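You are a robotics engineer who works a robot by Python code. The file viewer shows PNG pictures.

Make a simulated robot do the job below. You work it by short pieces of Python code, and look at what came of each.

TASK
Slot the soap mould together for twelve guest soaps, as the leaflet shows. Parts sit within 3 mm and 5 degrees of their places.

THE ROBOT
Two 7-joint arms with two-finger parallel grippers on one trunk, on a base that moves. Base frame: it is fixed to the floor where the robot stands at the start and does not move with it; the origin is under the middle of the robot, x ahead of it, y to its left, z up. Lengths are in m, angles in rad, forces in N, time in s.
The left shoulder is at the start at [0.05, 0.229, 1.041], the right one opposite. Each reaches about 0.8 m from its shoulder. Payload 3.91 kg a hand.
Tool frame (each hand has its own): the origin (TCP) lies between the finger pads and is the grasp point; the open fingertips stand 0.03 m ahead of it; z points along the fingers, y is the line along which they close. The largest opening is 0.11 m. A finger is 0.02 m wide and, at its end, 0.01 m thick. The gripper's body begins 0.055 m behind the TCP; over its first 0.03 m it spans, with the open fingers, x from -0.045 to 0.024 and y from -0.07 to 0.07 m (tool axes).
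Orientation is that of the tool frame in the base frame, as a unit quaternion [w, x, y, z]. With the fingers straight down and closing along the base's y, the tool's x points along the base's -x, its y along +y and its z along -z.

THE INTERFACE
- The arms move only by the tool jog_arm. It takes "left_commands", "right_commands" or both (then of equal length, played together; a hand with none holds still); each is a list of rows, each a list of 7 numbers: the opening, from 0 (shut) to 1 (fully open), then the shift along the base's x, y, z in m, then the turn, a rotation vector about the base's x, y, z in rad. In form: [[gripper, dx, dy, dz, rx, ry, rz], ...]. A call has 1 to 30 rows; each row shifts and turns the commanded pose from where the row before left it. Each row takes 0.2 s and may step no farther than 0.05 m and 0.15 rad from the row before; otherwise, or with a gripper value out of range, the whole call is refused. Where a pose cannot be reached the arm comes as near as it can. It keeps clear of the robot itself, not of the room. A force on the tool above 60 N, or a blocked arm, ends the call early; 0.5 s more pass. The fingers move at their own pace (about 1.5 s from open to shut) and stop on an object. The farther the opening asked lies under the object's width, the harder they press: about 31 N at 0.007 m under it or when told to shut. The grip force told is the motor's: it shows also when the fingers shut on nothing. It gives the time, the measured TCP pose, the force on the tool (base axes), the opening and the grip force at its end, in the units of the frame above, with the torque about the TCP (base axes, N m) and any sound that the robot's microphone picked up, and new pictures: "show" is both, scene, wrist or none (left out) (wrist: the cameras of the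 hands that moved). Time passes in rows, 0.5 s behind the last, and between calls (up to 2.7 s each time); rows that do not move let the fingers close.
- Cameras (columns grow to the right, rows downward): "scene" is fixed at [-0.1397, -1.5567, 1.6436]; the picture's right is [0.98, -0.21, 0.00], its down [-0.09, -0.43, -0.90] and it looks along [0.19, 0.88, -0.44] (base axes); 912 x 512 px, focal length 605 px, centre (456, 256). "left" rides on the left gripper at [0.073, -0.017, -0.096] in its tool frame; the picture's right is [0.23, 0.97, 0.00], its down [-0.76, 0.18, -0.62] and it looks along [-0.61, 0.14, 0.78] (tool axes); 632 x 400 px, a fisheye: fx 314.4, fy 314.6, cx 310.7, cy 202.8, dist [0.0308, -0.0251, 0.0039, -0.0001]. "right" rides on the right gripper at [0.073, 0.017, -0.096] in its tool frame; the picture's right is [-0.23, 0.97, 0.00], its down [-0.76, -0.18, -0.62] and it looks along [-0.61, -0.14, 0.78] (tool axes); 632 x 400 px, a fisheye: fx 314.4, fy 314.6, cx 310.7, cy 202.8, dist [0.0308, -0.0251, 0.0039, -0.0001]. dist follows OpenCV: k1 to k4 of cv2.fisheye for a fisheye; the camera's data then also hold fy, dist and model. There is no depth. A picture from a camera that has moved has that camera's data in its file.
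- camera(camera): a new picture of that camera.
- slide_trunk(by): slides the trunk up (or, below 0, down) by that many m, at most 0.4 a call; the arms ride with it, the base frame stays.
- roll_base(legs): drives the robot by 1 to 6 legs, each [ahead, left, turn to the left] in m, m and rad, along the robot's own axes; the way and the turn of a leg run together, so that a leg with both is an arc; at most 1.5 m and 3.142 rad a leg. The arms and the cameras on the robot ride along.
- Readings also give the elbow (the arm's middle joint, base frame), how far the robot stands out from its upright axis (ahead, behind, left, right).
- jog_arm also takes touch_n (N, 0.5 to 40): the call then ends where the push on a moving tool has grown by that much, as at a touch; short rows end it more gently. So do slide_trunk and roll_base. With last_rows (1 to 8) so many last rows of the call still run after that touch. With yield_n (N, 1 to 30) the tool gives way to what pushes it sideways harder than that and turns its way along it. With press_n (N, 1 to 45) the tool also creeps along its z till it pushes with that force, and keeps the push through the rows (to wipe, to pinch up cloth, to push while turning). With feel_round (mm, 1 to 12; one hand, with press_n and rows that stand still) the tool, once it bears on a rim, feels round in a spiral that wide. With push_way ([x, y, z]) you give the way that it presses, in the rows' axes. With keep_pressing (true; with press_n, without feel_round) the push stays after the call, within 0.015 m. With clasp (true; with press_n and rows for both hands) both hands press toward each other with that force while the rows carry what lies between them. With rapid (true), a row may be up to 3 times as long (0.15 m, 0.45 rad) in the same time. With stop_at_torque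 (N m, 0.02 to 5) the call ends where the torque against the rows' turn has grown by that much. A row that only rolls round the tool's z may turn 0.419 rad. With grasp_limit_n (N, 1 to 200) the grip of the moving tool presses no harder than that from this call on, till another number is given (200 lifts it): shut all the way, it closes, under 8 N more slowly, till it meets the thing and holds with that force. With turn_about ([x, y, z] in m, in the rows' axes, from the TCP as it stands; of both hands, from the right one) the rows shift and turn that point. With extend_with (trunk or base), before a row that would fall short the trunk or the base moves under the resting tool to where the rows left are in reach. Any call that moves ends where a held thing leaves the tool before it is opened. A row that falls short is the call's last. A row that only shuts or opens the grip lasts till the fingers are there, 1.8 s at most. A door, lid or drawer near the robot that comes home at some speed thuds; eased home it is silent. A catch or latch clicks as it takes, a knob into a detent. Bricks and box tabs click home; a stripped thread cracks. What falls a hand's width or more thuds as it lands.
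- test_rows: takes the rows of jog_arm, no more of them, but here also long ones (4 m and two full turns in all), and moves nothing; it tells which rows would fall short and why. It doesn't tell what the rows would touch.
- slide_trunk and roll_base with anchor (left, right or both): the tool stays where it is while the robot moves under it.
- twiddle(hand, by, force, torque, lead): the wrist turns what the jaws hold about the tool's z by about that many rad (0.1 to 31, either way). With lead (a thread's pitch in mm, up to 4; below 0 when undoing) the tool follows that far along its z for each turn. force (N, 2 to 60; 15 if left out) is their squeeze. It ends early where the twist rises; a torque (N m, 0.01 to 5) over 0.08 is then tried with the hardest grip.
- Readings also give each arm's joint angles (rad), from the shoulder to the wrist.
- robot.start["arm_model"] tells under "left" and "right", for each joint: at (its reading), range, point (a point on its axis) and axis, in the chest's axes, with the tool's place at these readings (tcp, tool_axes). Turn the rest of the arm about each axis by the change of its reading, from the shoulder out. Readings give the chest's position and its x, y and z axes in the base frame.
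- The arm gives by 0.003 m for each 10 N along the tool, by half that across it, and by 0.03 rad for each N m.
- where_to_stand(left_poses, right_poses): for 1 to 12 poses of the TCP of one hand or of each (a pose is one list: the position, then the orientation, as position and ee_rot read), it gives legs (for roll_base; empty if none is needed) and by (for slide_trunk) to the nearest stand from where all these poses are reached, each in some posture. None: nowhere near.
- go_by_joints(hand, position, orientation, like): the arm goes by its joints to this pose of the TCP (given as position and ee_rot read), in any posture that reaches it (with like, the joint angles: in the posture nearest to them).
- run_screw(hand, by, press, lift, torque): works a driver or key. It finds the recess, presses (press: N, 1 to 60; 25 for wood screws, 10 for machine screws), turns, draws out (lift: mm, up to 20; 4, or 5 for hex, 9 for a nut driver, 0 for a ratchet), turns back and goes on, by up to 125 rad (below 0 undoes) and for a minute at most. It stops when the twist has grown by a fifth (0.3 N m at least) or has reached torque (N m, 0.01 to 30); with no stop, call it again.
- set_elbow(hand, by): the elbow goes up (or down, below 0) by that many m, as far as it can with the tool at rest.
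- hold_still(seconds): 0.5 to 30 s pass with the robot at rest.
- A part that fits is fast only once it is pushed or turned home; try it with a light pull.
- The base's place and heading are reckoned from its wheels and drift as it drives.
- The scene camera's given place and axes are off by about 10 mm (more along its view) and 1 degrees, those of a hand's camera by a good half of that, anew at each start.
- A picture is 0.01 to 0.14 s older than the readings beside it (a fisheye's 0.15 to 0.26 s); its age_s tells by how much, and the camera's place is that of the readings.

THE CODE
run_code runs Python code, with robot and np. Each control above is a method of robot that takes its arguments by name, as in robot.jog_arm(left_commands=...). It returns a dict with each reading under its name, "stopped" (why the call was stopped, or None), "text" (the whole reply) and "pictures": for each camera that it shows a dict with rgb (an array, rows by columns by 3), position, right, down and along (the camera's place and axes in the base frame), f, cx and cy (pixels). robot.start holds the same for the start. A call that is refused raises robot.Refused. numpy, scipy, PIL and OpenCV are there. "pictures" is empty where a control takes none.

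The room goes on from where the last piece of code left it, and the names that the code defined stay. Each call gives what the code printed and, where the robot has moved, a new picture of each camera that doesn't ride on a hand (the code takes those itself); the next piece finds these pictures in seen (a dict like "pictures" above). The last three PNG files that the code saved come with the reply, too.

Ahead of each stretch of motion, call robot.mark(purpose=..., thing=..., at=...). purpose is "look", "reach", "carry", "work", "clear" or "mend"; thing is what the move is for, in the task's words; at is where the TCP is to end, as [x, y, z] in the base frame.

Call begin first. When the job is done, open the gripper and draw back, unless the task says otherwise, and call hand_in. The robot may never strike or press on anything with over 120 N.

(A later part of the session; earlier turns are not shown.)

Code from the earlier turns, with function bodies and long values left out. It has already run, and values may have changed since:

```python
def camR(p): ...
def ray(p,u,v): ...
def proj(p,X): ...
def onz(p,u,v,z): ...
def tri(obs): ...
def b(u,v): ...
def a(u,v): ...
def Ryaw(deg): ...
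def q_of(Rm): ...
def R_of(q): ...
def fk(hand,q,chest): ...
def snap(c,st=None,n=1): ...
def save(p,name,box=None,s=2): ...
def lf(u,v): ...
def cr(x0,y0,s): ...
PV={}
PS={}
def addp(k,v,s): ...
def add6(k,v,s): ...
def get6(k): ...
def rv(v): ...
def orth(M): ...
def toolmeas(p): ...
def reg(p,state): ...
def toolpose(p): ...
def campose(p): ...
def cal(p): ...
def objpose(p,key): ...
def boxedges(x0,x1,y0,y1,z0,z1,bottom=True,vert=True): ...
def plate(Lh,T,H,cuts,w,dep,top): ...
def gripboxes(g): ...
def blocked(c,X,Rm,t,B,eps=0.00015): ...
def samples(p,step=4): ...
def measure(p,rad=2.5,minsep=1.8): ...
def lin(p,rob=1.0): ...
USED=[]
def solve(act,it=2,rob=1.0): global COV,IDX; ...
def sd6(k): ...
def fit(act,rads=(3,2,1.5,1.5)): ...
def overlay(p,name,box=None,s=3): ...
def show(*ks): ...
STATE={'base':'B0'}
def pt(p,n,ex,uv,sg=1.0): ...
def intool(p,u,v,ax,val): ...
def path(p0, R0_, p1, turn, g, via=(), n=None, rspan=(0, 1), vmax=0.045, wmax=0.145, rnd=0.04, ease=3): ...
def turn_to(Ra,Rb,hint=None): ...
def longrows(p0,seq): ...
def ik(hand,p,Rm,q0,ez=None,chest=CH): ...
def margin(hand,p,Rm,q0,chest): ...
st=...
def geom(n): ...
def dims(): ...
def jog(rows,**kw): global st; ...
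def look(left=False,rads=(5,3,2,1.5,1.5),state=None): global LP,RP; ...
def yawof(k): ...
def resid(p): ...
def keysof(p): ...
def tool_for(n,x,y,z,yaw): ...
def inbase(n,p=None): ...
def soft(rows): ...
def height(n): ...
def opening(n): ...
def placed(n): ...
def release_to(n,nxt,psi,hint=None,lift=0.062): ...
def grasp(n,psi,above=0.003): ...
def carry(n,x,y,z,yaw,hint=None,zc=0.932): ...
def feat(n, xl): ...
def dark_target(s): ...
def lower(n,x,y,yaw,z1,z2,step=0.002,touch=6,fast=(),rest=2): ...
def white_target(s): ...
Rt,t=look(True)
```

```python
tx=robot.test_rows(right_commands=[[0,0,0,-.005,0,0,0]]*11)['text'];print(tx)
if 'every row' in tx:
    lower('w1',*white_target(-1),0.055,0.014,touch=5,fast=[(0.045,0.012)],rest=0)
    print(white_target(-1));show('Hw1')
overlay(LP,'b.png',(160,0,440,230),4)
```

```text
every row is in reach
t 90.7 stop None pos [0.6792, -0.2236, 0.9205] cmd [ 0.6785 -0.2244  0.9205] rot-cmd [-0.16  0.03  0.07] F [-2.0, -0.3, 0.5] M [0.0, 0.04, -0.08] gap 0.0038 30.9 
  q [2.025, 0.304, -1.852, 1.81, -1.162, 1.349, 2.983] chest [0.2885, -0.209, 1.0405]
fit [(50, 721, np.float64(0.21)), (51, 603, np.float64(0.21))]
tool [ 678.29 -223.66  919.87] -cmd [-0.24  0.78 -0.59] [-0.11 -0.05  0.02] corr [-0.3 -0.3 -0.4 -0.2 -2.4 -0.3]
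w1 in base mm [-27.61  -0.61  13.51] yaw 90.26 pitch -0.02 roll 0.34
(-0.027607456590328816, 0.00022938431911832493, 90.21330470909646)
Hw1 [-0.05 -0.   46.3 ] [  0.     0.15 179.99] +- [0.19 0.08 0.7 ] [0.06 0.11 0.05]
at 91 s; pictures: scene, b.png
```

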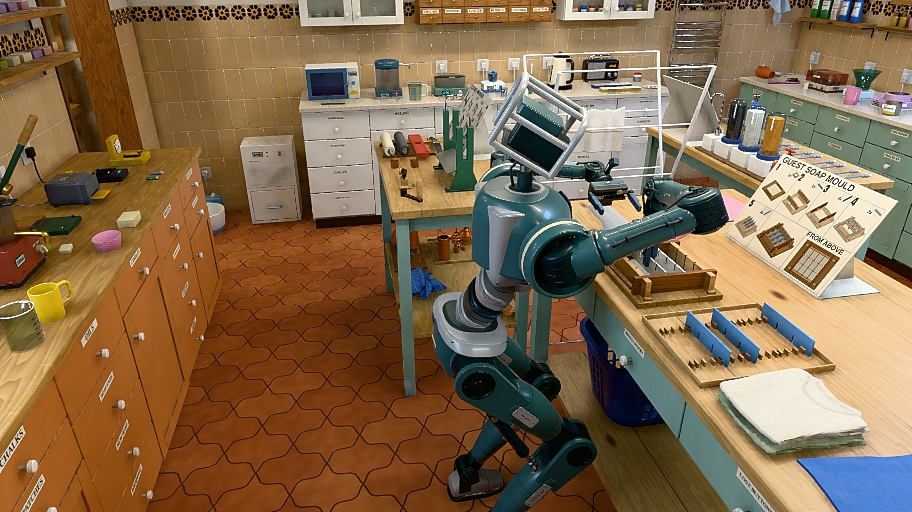

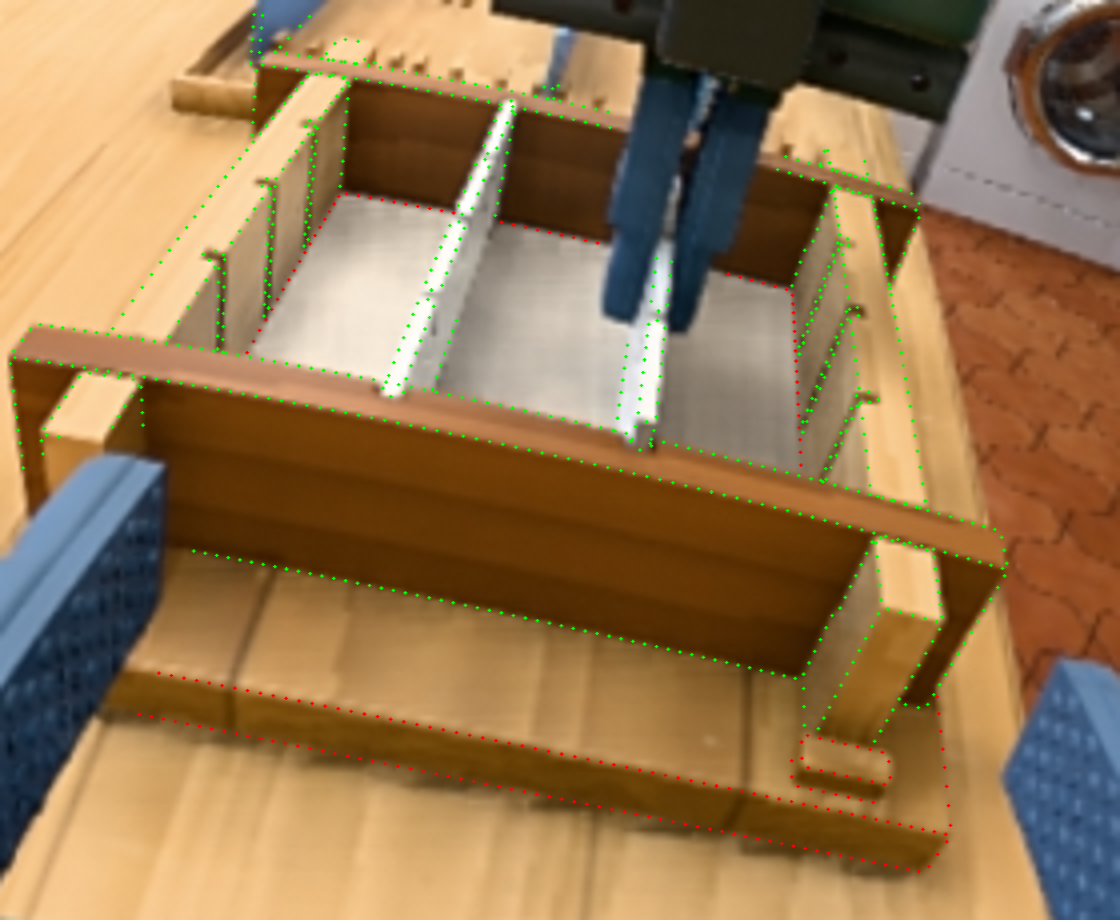

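```python
def rekey(tag):
    for n,k in list(STATE.items()):
        if k[0]=='M':
            add6('M'+n+tag,get6(k),[.0003,.0003,.0001,.004,.0005,.002]);STATE[n]='M'+n+tag
x,y,yw=white_target(-1);rekey('a')
lower('w1',x-.0004,y-.0001,yw,0.012,0.0048,touch=6)
show(*[k for k in STATE.values() if k[0]=='M'])
overlay(LP,'b.png',(160,0,440,230),4);overlay(RP,'a.png',s=2.5)
```

```text
t 92.3 stop None pos [0.6776, -0.2226, 0.9144] cmd [ 0.6779 -0.2237  0.9118] rot-cmd [-0.18  0.04  0.12] F [-0.9, -0.5, 4.2] M [0.07, 0.03, -0.02] gap 0.0038 30.8 
  q [2.018, 0.302, -1.861, 1.82, -1.183, 1.332, 2.997] chest [0.2885, -0.2091, 1.0405]
fit [(52, 725, np.float64(0.21)), (53, 582, np.float64(0.21))]
tool [ 678.42 -223.1   912.75] -cmd [0.55 0.61 0.99] [-0.05 -0.09  0.06] corr [ 0.3 -0.6 -0.9  0.9 -1.1 -0.5]
w1 in base mm [-27.17  -0.01   6.21] yaw 90.23 pitch 0.09 roll -0.01
Md1a [  0.58 -93.95   0.46] [ 0.23 -0.09 -0.17] +- [0.17 0.19 0.09] [0.16 0.03 0.09]
Ml1a [-88.78   0.39   0.45] [  0.16   0.04 -90.03] +- [0.12 0.16 0.09] [0.13 0.03 0.06]
Ml2a [89.28 -0.18  0.42] [ 0.29  0.03 90.03] +- [0.16 0.15 0.09] [0.17 0.03 0.07]
Mw2a [28.76  0.25  5.98] [ 0.1  -0.15 90.26] +- [0.13 0.2  0.09] [0.16 0.03 0.06]
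Md2a [ 0.43 93.95  0.97] [ -0.12   0.03 179.77] +- [0.15 0.17 0.09] [0.16 0.03 0.08]
at 92 s; pictures: scene, b.png, a.png
```

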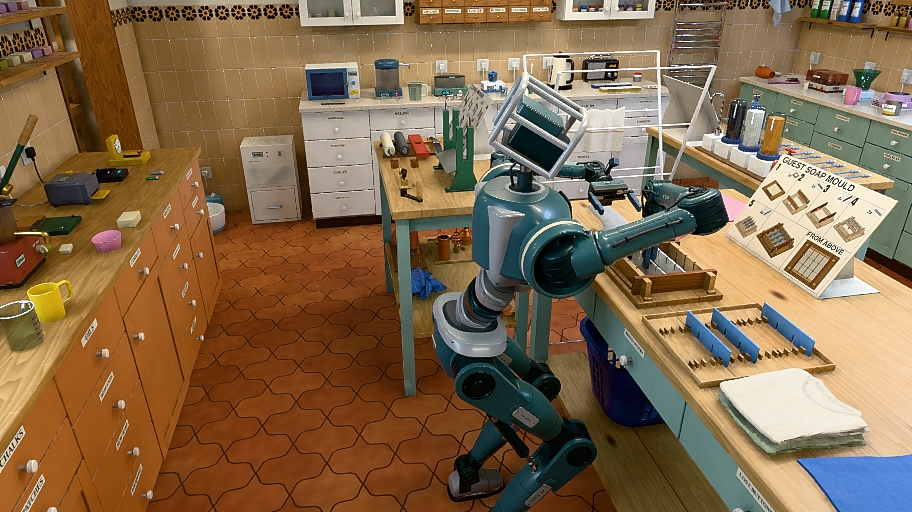

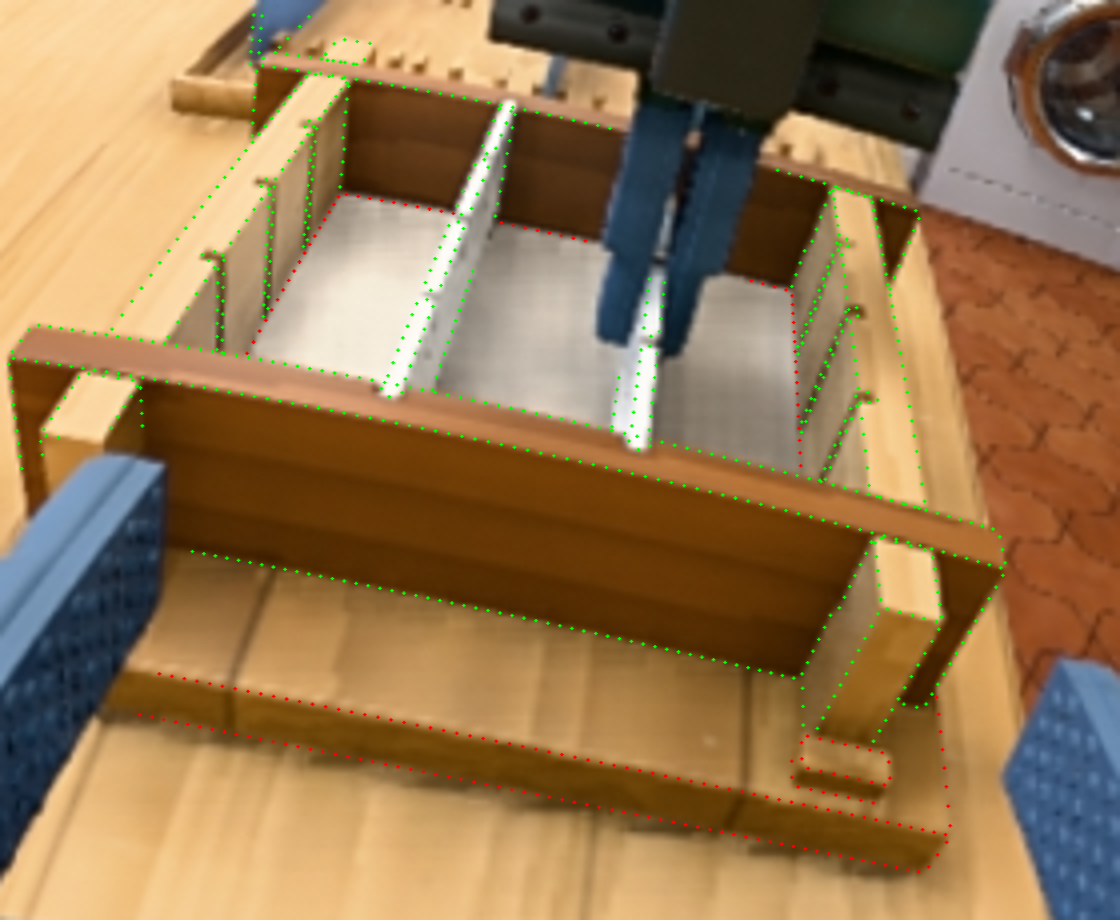

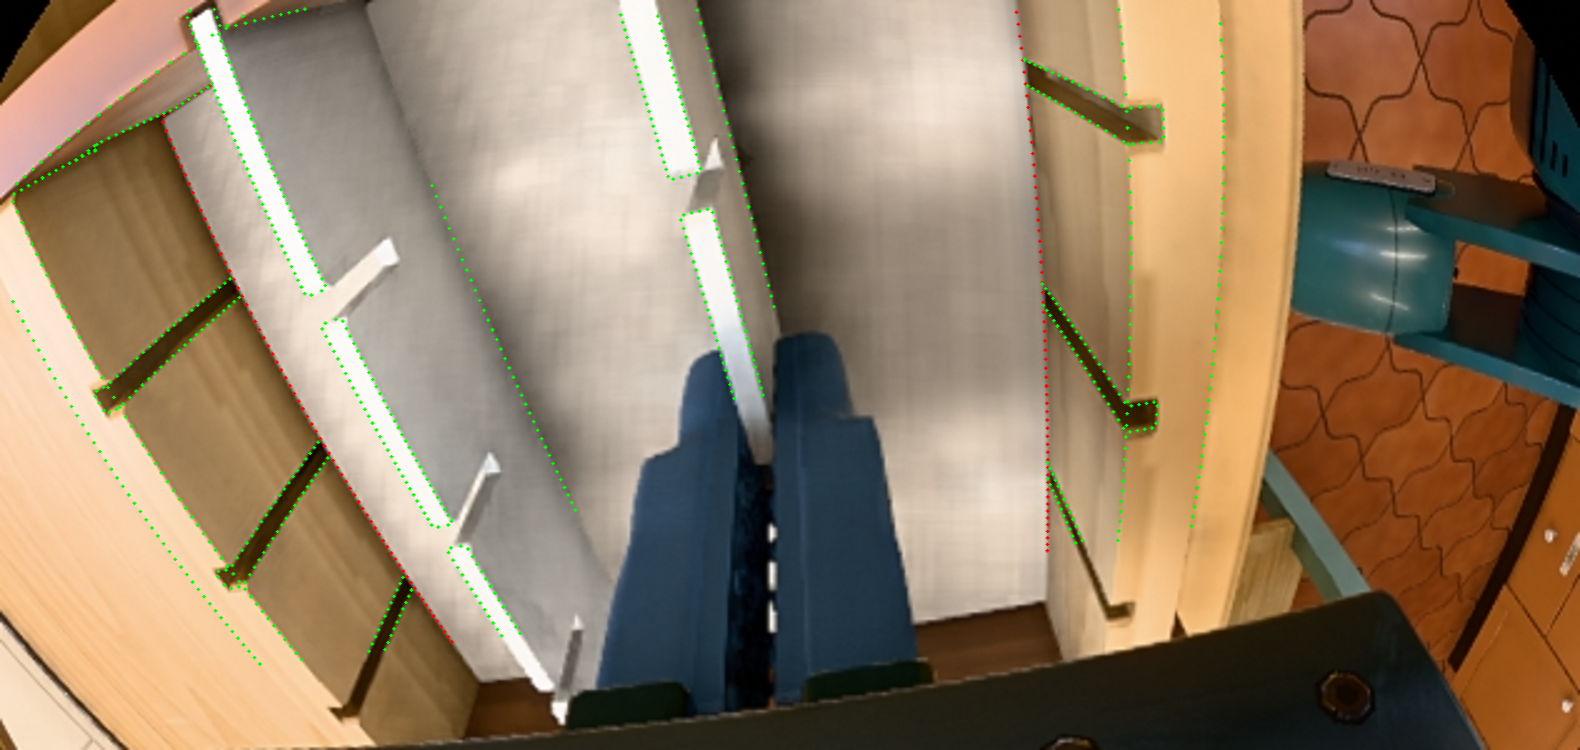

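```python
release_to('w1','b1',90,lift=0.06)
Rt,t=look(True);show('Tb1',*[k for k in STATE.values() if k[0]=='M'])
overlay(RP,'a.png',s=2.5);save(LP,'b.png',(160,0,440,230),4)
```

```text
t 93.3 stop None pos [0.6776, -0.2227, 0.9145] cmd [ 0.6779 -0.2237  0.9118] rot-cmd [-0.18  0.04  0.12] F [0.5, -0.7, 0.1] M [0.02, -0.01, 0.02] gap 0.0147 0.1 
  q [2.019, 0.302, -1.861, 1.82, -1.182, 1.333, 2.997] chest [0.2888, -0.2091, 1.0405]
12 every row is in reach
t 96.2 stop None pos [0.6586, -0.5469, 0.9329] cmd [ 0.6571 -0.5481  0.9326] rot-cmd [ 0.03 -0.01 -0.2 ] F [0.3, 0.6, -0.4] M [-0.01, 0.02, -0.02] gap 0.0147 0.0 
  q [2.138, 1.321, -1.923, 2.066, -1.356, 1.682, 2.328] chest [0.2886, -0.2082, 1.039]
fit [(54, 377, np.float64(0.21)), (55, 634, np.float64(0.21))]
tool [ 657.9  -547.76  932.47] -cmd [ 0.77  0.38 -0.09] [ 0.03 -0.01 -0.1 ] corr [-0.3  0.2  0.4  0.3 -0.1  0.9]
Tb1 [ 657.69 -547.53    0.  ] [-0.06  0.   89.05] +- [0.15 0.17 0.  ] [0.04 0.   0.04]
Mw1 [-27.33  -0.06   6.28] [-0.19  0.   90.09] +- [0.32 0.61 0.4 ] [0.43 0.17 0.17]
Md1a [  0.59 -93.96   0.46] [ 0.22 -0.09 -0.17] +- [0.14 0.19 0.09] [0.16 0.03 0.09]
Ml1a [-88.77   0.38   0.45] [  0.16   0.04 -90.02] +- [0.12 0.15 0.09] [0.13 0.03 0.05]
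Ml2a [89.26 -0.19  0.43] [ 0.29  0.03 89.99] +- [0.16 0.14 0.08] [0.16 0.03 0.06]
Mw2a [28.75  0.24  5.99] [ 0.09 -0.15 90.26] +- [0.13 0.19 0.09] [0.15 0.03 0.06]
Md2a [ 0.5  93.97  0.98] [ -0.13   0.03 179.79] +- [0.12 0.15 0.09] [0.14 0.03 0.07]
at 96 s; pictures: scene, a.png, b.png
```

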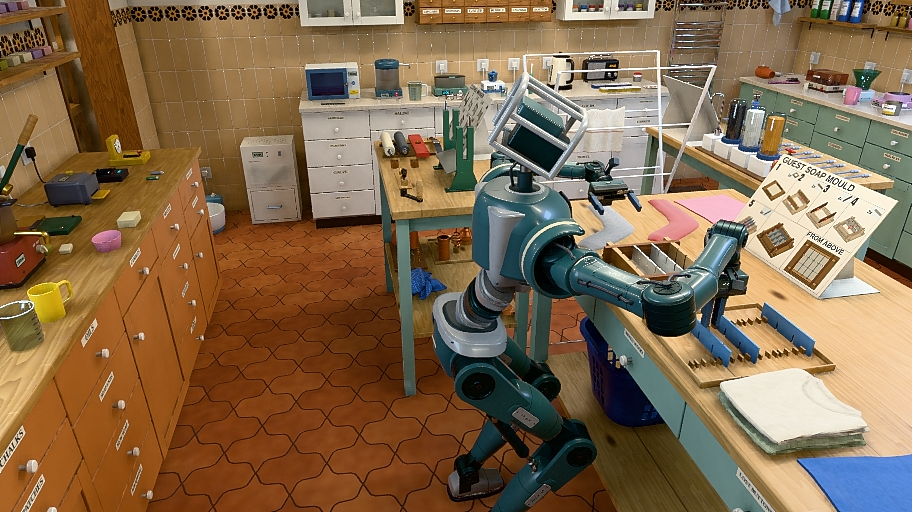

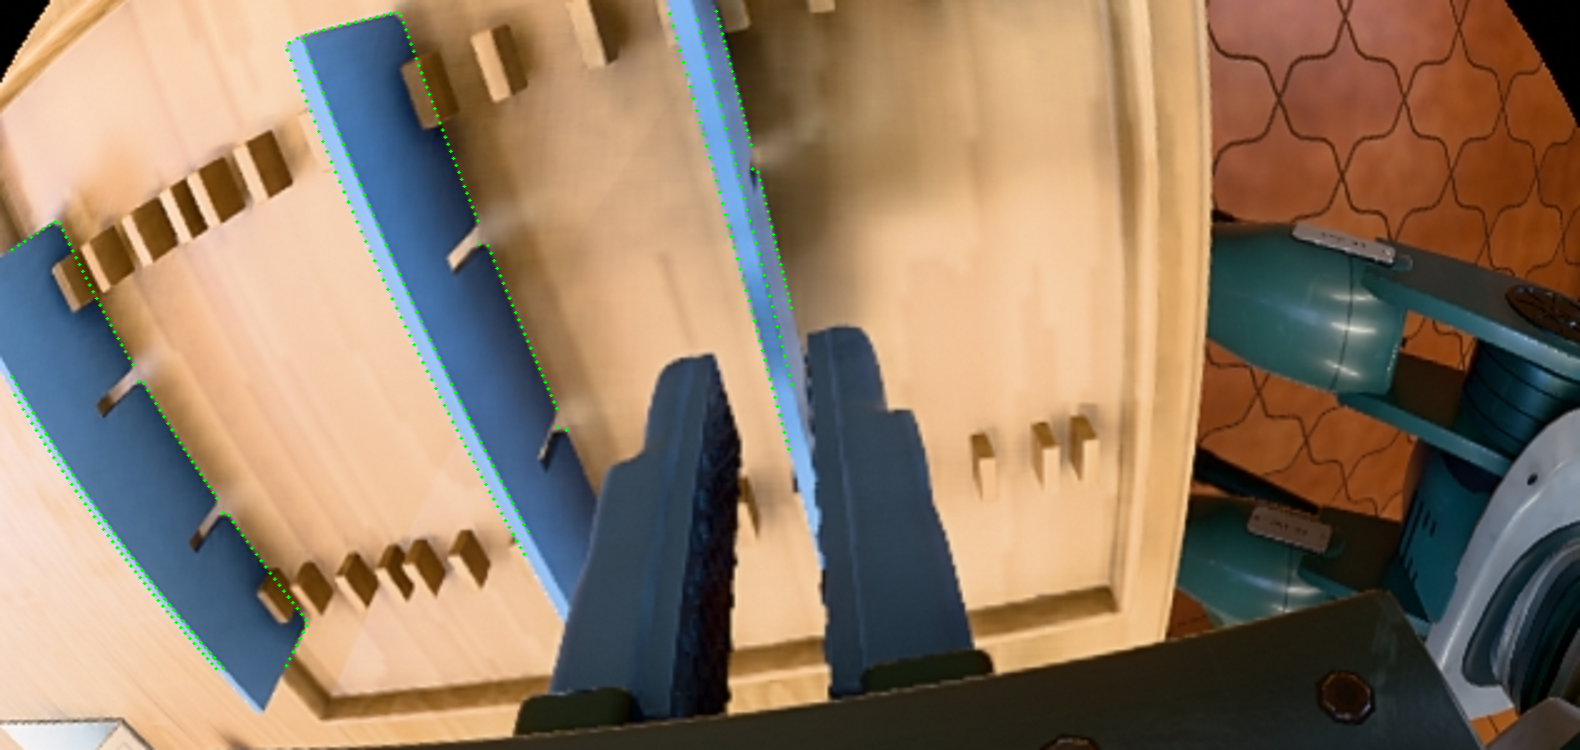

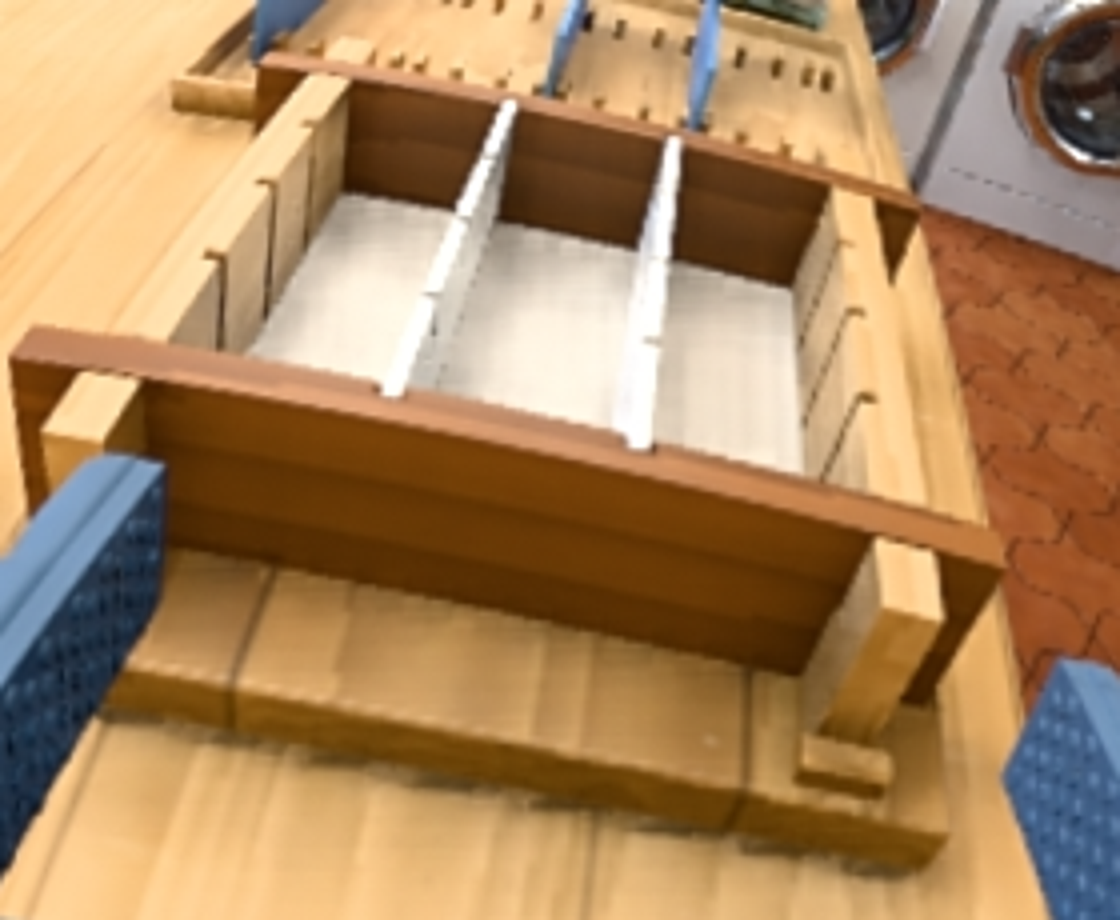

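```python
_geom1=geom
addp('slv',.0046,.001)
def geom(n):
    E,B=_geom1(n);V=PV
    if n!='base' and n[0]=='b':
        X=[[(c+s*V['slv']/2,y*V['tb']/2,.004),(c+s*V['slv']/2,y*V['tb']/2,.020)] for c in (-V['px'],V['px']) for s in (-1,1) for y in (-1,1)]
        E=np.vstack([E,X])
    return E,B
def blue_target(s):
    A=feat('l1',[-s*PV['py'],.005,.04]);B=feat('l2',[s*PV['py'],.005,.04])
    P=feat('w1',[s*PV['py'],0,.025]);Q=feat('w2',[s*PV['py'],0,.025])
    return float((P[0]+Q[0])/2*0.75+(A[0]+B[0])/2*0.25),float((A[1]+B[1]+P[1]+Q[1])/4),float(180+np.degrees(np.arctan2(B[1]-A[1],B[0]-A[0])))
if grasp('b1',90):
    x,y,yw=blue_target(-1);print(x,y,yw)
    carry('b1',x,y,0.056,yw,zc=0.938)
print(blue_target(-1));show(*[k for k in STATE.values() if k[0]=='M'])
overlay(RP,'a.png',s=2.5);overlay(LP,'b.png',(160,0,440,230),4)
```

```text
t 97.9 stop None pos [0.6583, -0.5468, 0.8917] cmd [ 0.6569 -0.5479  0.8926] rot-cmd [0.11 0.07 0.2 ] F [-0.1, 0.8, -0.1] M [-0.02, -0.01, 0.02] gap 0.0034 30.6 
  q [2.103, 1.335, -2.016, 2.098, -1.429, 1.576, 2.32] chest [0.2886, -0.2083, 1.0391]
tool [ 658.03 -546.32  892.08] -cmd [ 1.12  1.59 -0.54] [0.14 0.06 0.24] corr [0. 0. 0. 0. 0. 0.]
fit [(56, 347, np.float64(0.21))]
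Hb1 [ 0.26  0.15 46.  ] [  0.05   0.04 179.96] +- [0.29 0.1  0.7 ] [0.07 0.13 0.08]
0.0006860492436990091 -0.04432054188919352 179.82368503905434
17 every row is in reach
t 101.7 stop None pos [0.7069, -0.2683, 0.9627] cmd [ 0.7049 -0.2684  0.9628] rot-cmd [ 0.14 -0.08 -0.28] F [-0.2, 0.0, -1.0] M [0.01, 0.02, 0.02] gap 0.0033 31.3 
  q [1.974, 0.447, -1.698, 1.768, -1.208, 1.548, 1.326] chest [0.2891, -0.2088, 1.0396]
fit [(57, 829, np.float64(0.21)), (58, 633, np.float64(0.21))]
tool [ 706.14 -268.52  965.55] -cmd [ 1.25 -0.17  2.76] [ 0.02 -0.11 -0.23] corr [ 0.   0.4  3.5 -2.   0.5  1. ]
b1 in base mm [  1.49 -45.19  59.79] yaw 179.37 pitch -0.22 roll -0.12
Hb1 [ 0.1   0.13 45.8 ] [ -0.01   0.09 179.94] +- [0.2  0.08 0.65] [0.06 0.11 0.06]
(0.0005892895758351003, -0.04451314872681636, 179.80482324528992)
Mw1 [-27.29  -0.25   6.18] [-0.1  -0.03 90.08] +- [0.15 0.39 0.22] [0.19 0.14 0.1 ]
Md1a [  0.56 -94.24   0.41] [ 0.23 -0.09 -0.07] +- [0.11 0.15 0.08] [0.15 0.03 0.06]
Ml1a [-88.73   0.21   0.42] [  0.18   0.04 -90.03] +- [0.11 0.11 0.08] [0.12 0.03 0.04]
Ml2a [89.21 -0.41  0.41] [ 0.27  0.02 90.  ] +- [0.15 0.12 0.08] [0.16 0.03 0.05]
Mw2a [28.54  0.01  6.17] [ 0.02 -0.13 90.17] +- [0.1  0.15 0.08] [0.13 0.03 0.04]
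Md2a [ 0.65 93.86  0.97] [ -0.13   0.03 179.76] +- [0.09 0.11 0.06] [0.11 0.02 0.05]
at 102 s; pictures: scene, a.png, b.png
```

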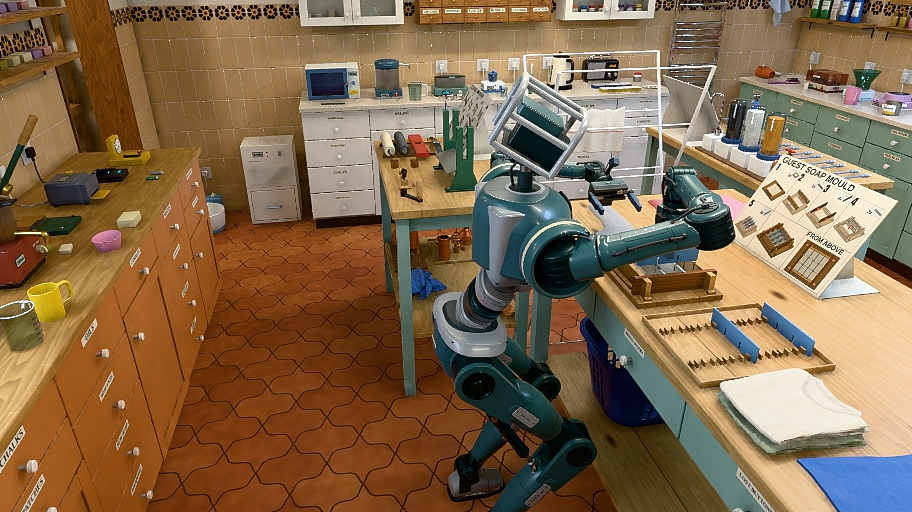

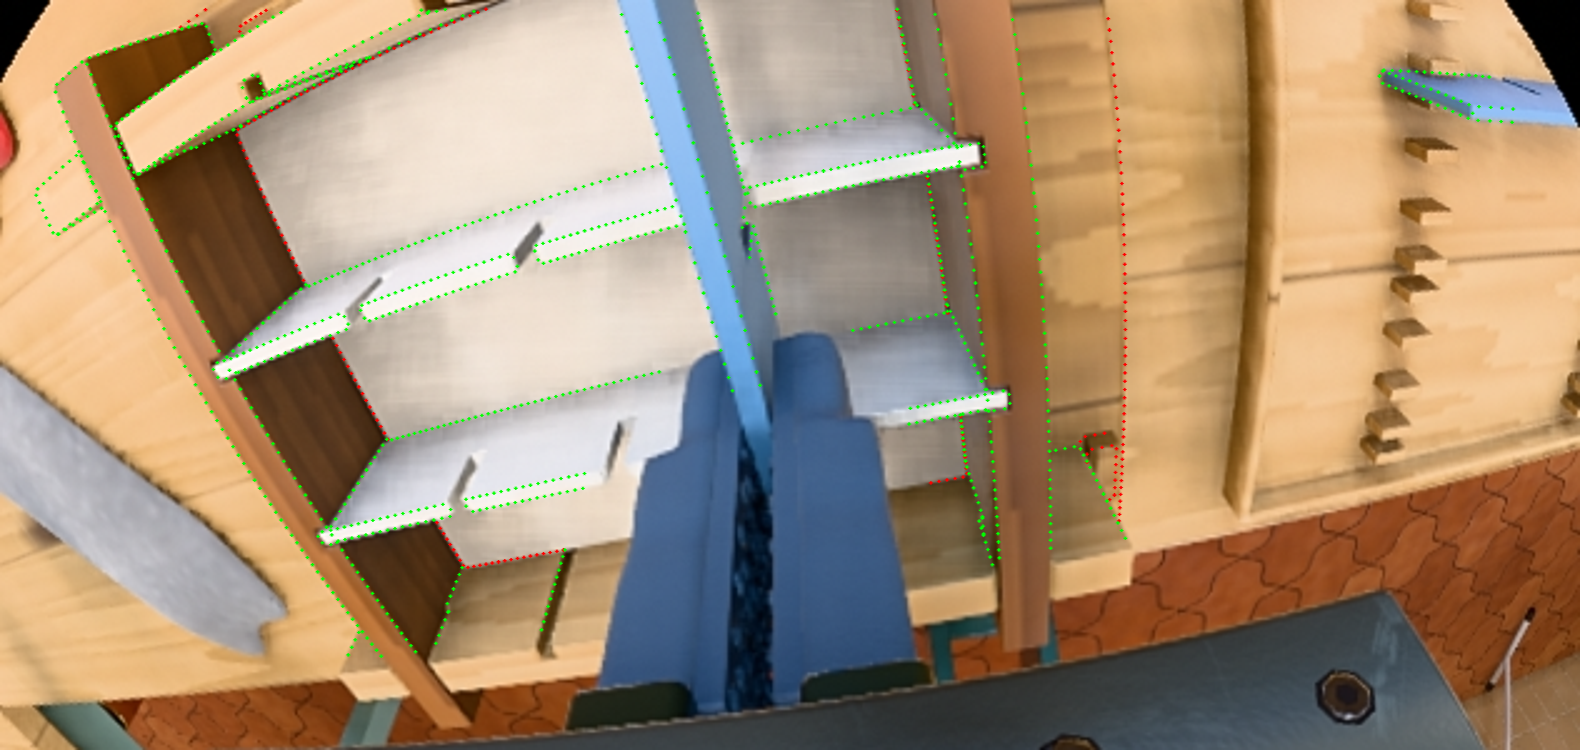

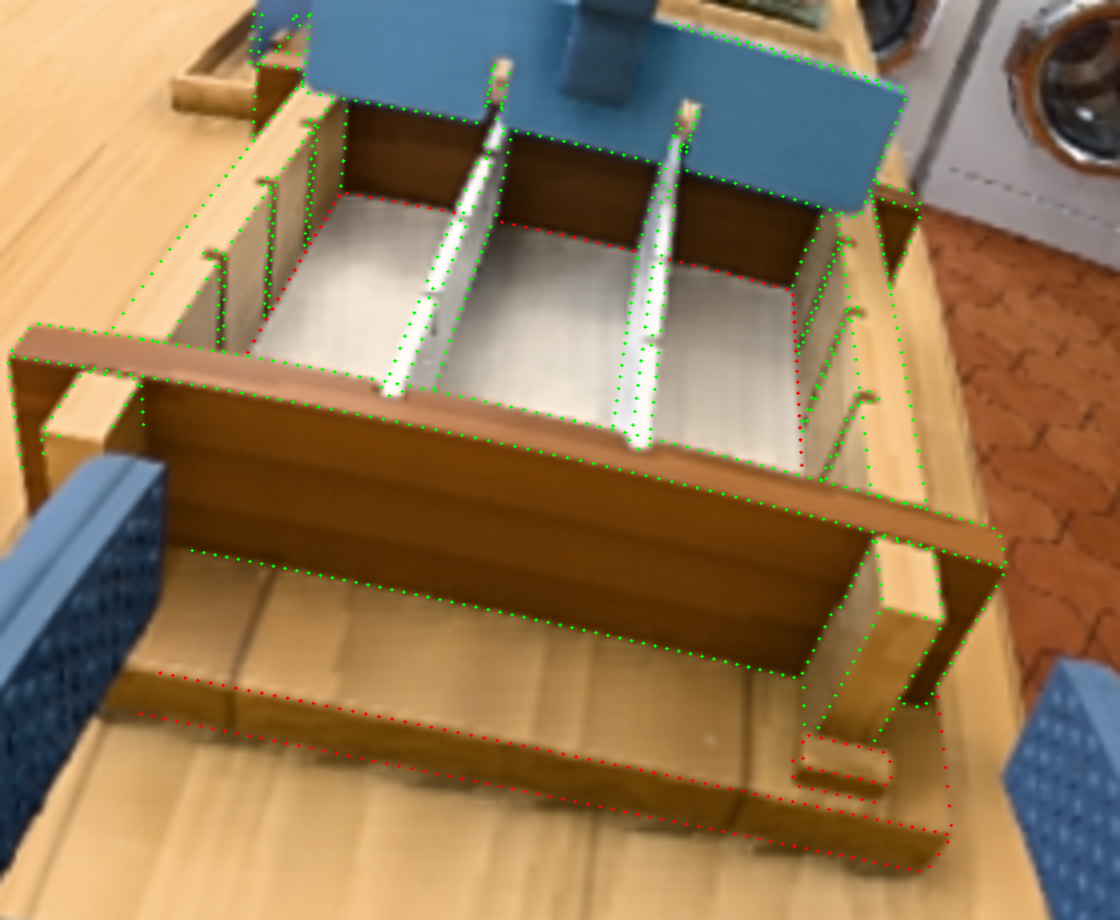

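```python
old=RP;print(old['age_s'],old['position'])
look(True);inbase('b1');print(RP['age_s'],RP['position'],np.abs(old['rgb'].astype(float)-RP['rgb']).mean())
print(blue_target(-1))
```

```text
0.164 [ 0.7775 -0.289   1.0576]
fit [(59, 828, np.float64(0.21)), (60, 630, np.float64(0.21))]
tool [ 706.08 -268.55  965.44] -cmd [ 1.19 -0.2   2.66] [ 0.01 -0.12 -0.24] corr [-0.1  0.4  3.4 -2.2  0.2  0.9]
b1 in base mm [  1.44 -45.18  59.85] yaw 179.36 pitch -0.26 roll -0.13
0.164 [ 0.7775 -0.289   1.0576] 1.3075487869198312
(0.0005703439654939162, -0.0445831331384157, 179.79263165343997)
at 102 s; pictures: none, as the robot has not moved
```

```python
for p in USED[-4:]:
    if p['cam']=='right':
        for i in range(3): PS[('im%d'%p['id'],i)]=0.004
def settle():
    global st
    st=robot.hold_still(seconds=0.5);print('rest',st['right_position'],st['right_wrist_force'])
settle();look(True);inbase('b1');print(blue_target(-1));show('Hb1')
```

```text
rest [0.7068, -0.2682, 0.9626] [-0.5, -1.2, 0.7]
fit [(61, 827, np.float64(0.21)), (62, 622, np.float64(0.21))]
tool [ 705.87 -268.71  962.4 ] -cmd [ 0.98 -0.35 -0.38] [ 0.03 -0.14 -0.32] corr [-0.2  0.2  0.4 -1.9  1.1  0.9]
b1 in base mm [  1.2  -45.37  56.32] yaw 179.28 pitch -0.29 roll -0.14
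(0.0005635412363328191, -0.044606389054927295, 179.77520451753054)
Hb1 [ 0.04  0.08 45.99] [ -0.02   0.11 179.93] +- [0.16 0.08 0.65] [0.05 0.09 0.05]
at 102 s; pictures: scene
```

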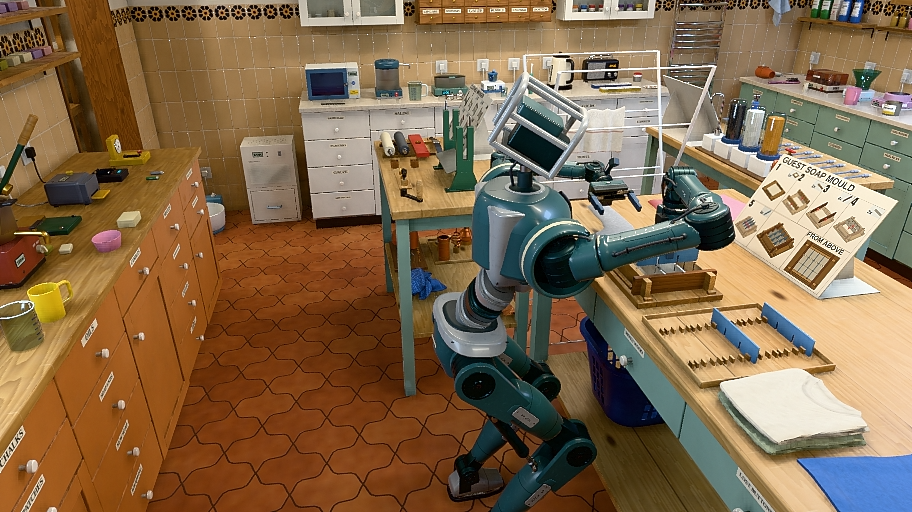

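```python
lower('b1',*blue_target(-1),0.055,0.032,touch=5,fast=[(0.045,0.031)],rest=1)
print(blue_target(-1));show('Hb1')
overlay(LP,'b.png',(160,0,440,230),4)
```

```text
t 104.5 stop None pos [0.7059, -0.2664, 0.9379] cmd [ 0.7045 -0.2675  0.9385] rot-cmd [0.4  0.08 0.02] F [0.0, -0.1, -0.5] M [0.02, 0.0, -0.03] gap 0.0033 31.0 
  q [1.943, 0.445, -1.737, 1.789, -1.237, 1.497, 1.323] chest [0.289, -0.2087, 1.0399]
fit [(63, 798, np.float64(0.21)), (64, 586, np.float64(0.21))]
tool [ 705.43 -267.81  938.48] -cmd [ 0.93 -0.34  0.03] [ 0.32  0.07 -0.03] corr [ 0.2 -0.1  0.9 -0.8  0.5 -0.9]
b1 in base mm [  0.34 -44.37  32.38] yaw -179.95 pitch 0.21 roll -0.27
(0.0005712372753501993, -0.04463726418082061, 179.77740074079864)
Hb1 [ 0.03  0.07 46.05] [ -0.02   0.12 179.93] +- [0.16 0.08 0.64] [0.04 0.08 0.05]
at 105 s; pictures: scene, b.png
```

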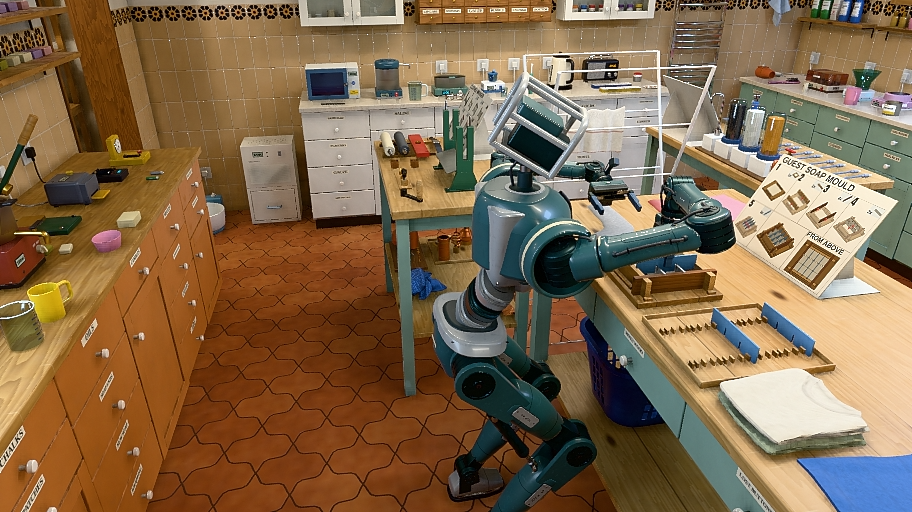

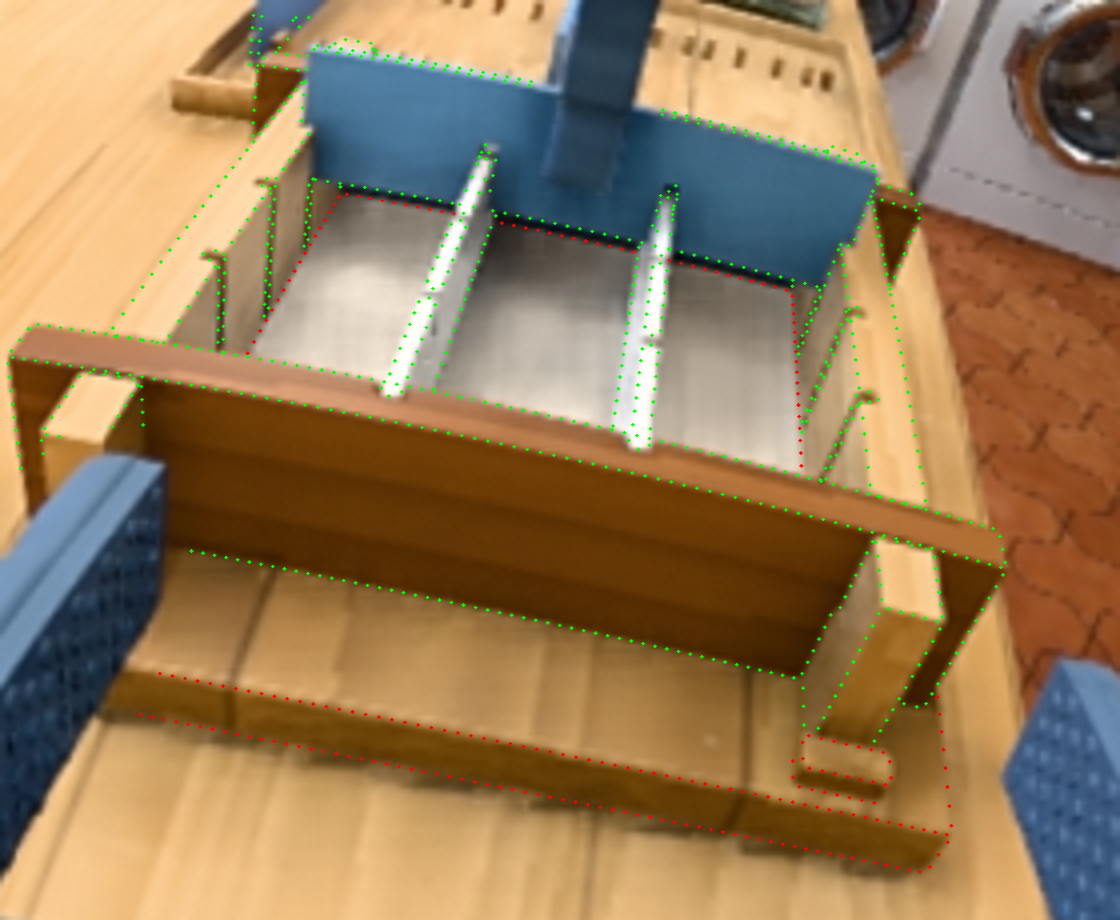

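```python
x,y,yw=blue_target(-1)
lower('b1',x,y,yw+0.1,0.030,0.0046,touch=7,fast=[(0.0245,0.010)])
show('Hb1')
overlay(LP,'b.png',(160,0,440,230),4);save(RP,'a.png',(0,0,632,300),2.5)
```

```text
t 107.5 stop stopped in row 12 (right hand): the force on the tool changed by as much as was asked; the commanded pose now lies on the row's line, as far along as the tool got pos [0.705, -0.2667, 0.912] cmd [ 0.7046 -0.2675  0.9107] rot-cmd [-0.02 -0.05 -0.03] F [0.3, -0.2, 0.3] M [0.03, 0.08, 0.03] gap 0.0033 31.0 
  q [1.908, 0.44, -1.766, 1.808, -1.286, 1.463, 1.34] chest [0.289, -0.2087, 1.0399]
  >> stopped in row 12 (right hand): the force on the tool changed by as much as was asked; the commanded pose now lies on the row's line, as far along as the tool got
fit [(65, 669, np.float64(0.21)), (66, 623, np.float64(0.21))]
tool [ 705.41 -267.61  912.98] -cmd [ 0.41 -0.91  0.98] [-0.06  0.02  0.21] corr [ 0.7 -0.7  0.5 -0.3  0.7  2. ]
b1 in base mm [  0.58 -44.73   6.89] yaw -179.88 pitch -0.07 roll 0.37
Hb1 [ 0.05  0.09 46.05] [ -0.01   0.13 179.93] +- [0.16 0.07 0.64] [0.04 0.08 0.05]
at 108 s; pictures: scene, b.png, a.png
```

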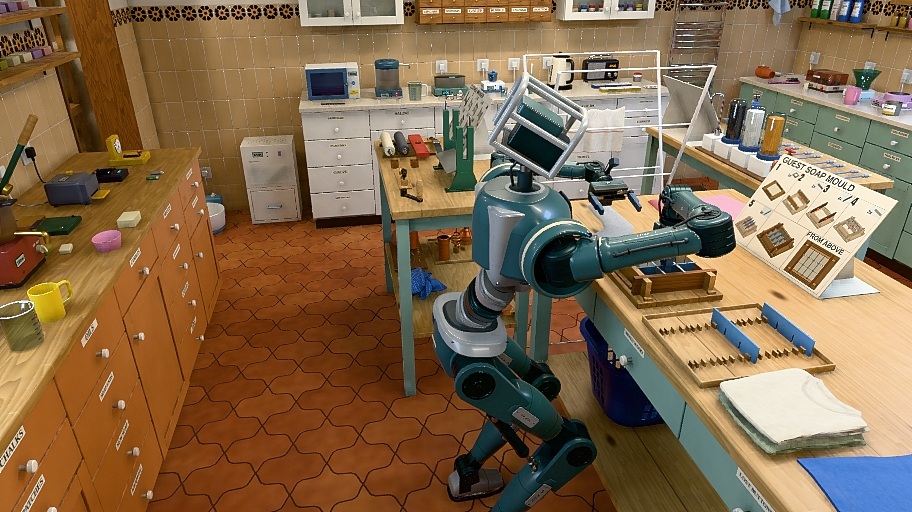

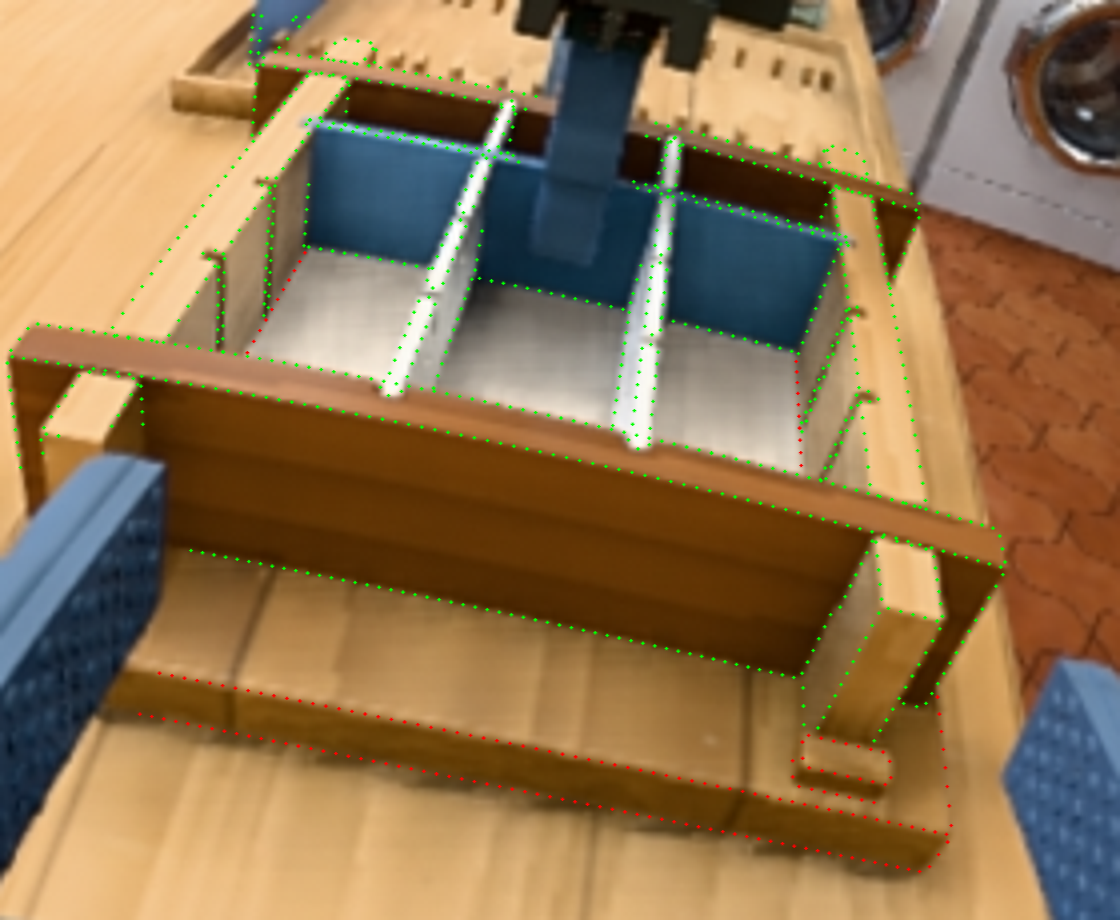

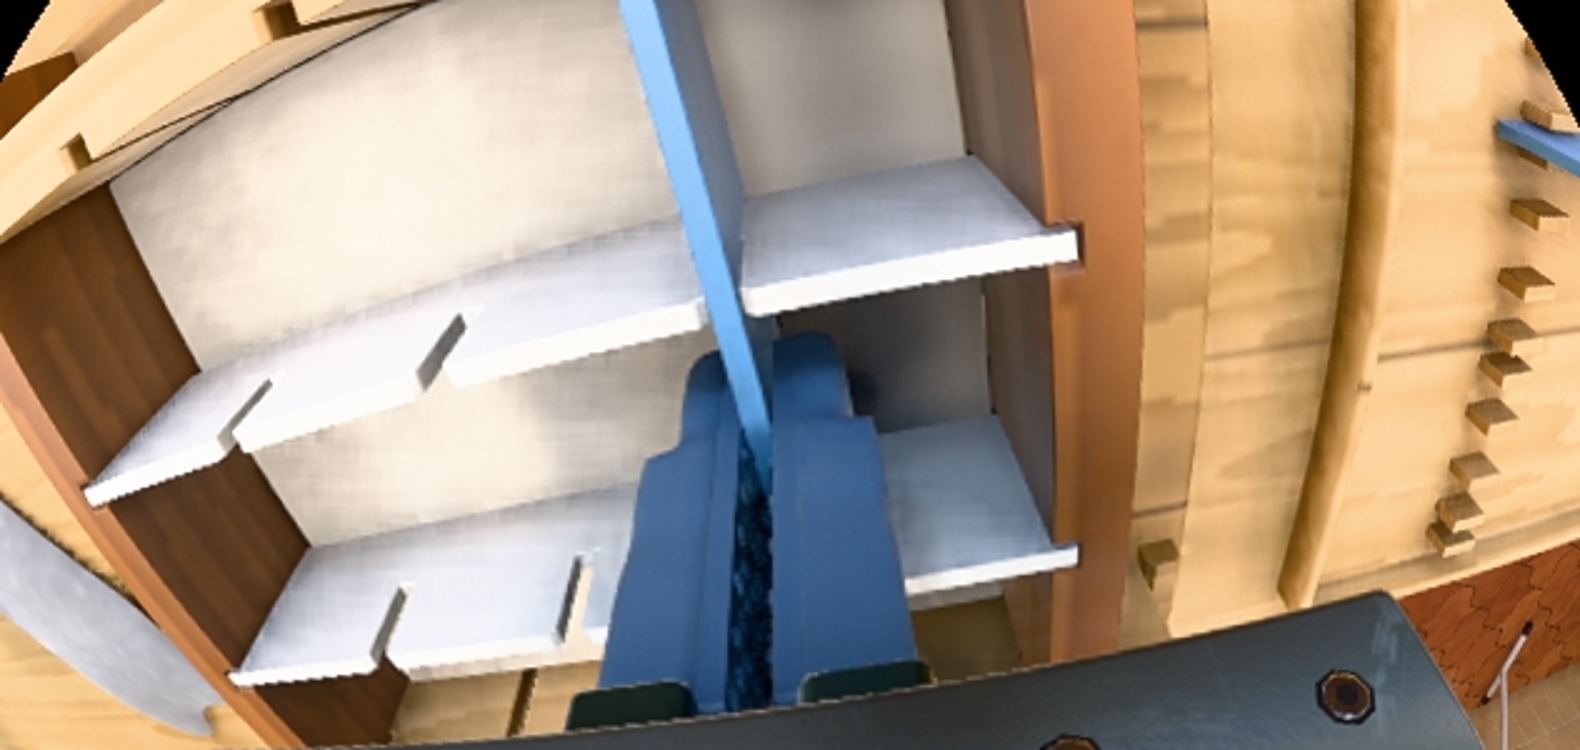

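```python
_reg0=reg
def reg(p,state):
    _reg0(p,state)
    if p['cam']=='right': PS[('im%d'%p['id'],2)]=0.0015
rekey('b')
release_to('b1','b2',90,lift=0.06)
Rt,t=look(True);show('Tb2',*[k for k in STATE.values() if k[0]=='M'])
overlay(RP,'a.png',s=2.5);save(LP,'b.png',(160,0,440,230),4)
```

```text
t 108.0 stop None pos [0.705, -0.2668, 0.912] cmd [ 0.705  -0.2667  0.912 ] rot-cmd [-0.02 -0.05 -0.03] F [1.4, -0.1, -0.2] M [0.04, -0.01, 0.02] gap 0.0155 0.1 
  q [1.908, 0.44, -1.766, 1.808, -1.286, 1.463, 1.34] chest [0.289, -0.2087, 1.0399]
16 every row is in reach
t 111.6 stop None pos [0.7259, -0.5473, 0.9329] cmd [ 0.7253 -0.5477  0.9324] rot-cmd [-0.14  0.06  0.04] F [-0.1, -1.0, 0.3] M [-0.01, -0.01, 0.01] gap 0.0155 0.1 
  q [2.091, 1.131, -1.963, 1.803, -1.344, 1.607, 2.229] chest [0.2893, -0.2091, 1.0416]
fit [(67, 298, np.float64(0.21)), (68, 641, np.float64(0.21))]
tool [ 725.88 -547.27  934.36] -cmd [0.59 0.47 1.92] [-0.06  0.19 -0.04] corr [ 0.2  0.4  1.1  0.6  0.6 -0.8]
Tb2 [ 725.68 -548.66    0.  ] [-0.05  0.   89.04] +- [0.14 0.17 0.  ] [0.04 0.   0.04]
Mw1b [-27.24  -0.32   6.39] [-0.09  0.   90.08] +- [0.19 0.28 0.1 ] [0.2  0.03 0.1 ]
Md1b [  0.61 -94.37   0.39] [ 0.28 -0.09 -0.09] +- [0.24 0.27 0.09] [0.21 0.03 0.11]
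Mb1 [  0.58 -44.68   6.87] [   0.      0.02 -179.91] +- [0.35 0.56 0.34] [0.57 0.15 0.25]
Ml1b [-88.69   0.12   0.41] [  0.17   0.05 -89.99] +- [0.19 0.24 0.1 ] [0.19 0.03 0.07]
Ml2b [89.32 -0.53  0.38] [ 0.27  0.01 89.97] +- [0.2  0.26 0.1 ] [0.2  0.03 0.08]
Mw2b [28.59 -0.1   6.29] [ 0.03 -0.13 90.14] +- [0.18 0.28 0.1 ] [0.2  0.03 0.1 ]
Md2b [ 0.58 93.8   1.02] [ -0.1    0.04 179.78] +- [0.16 0.16 0.09] [0.16 0.03 0.08]
at 112 s; pictures: scene, a.png, b.png
```

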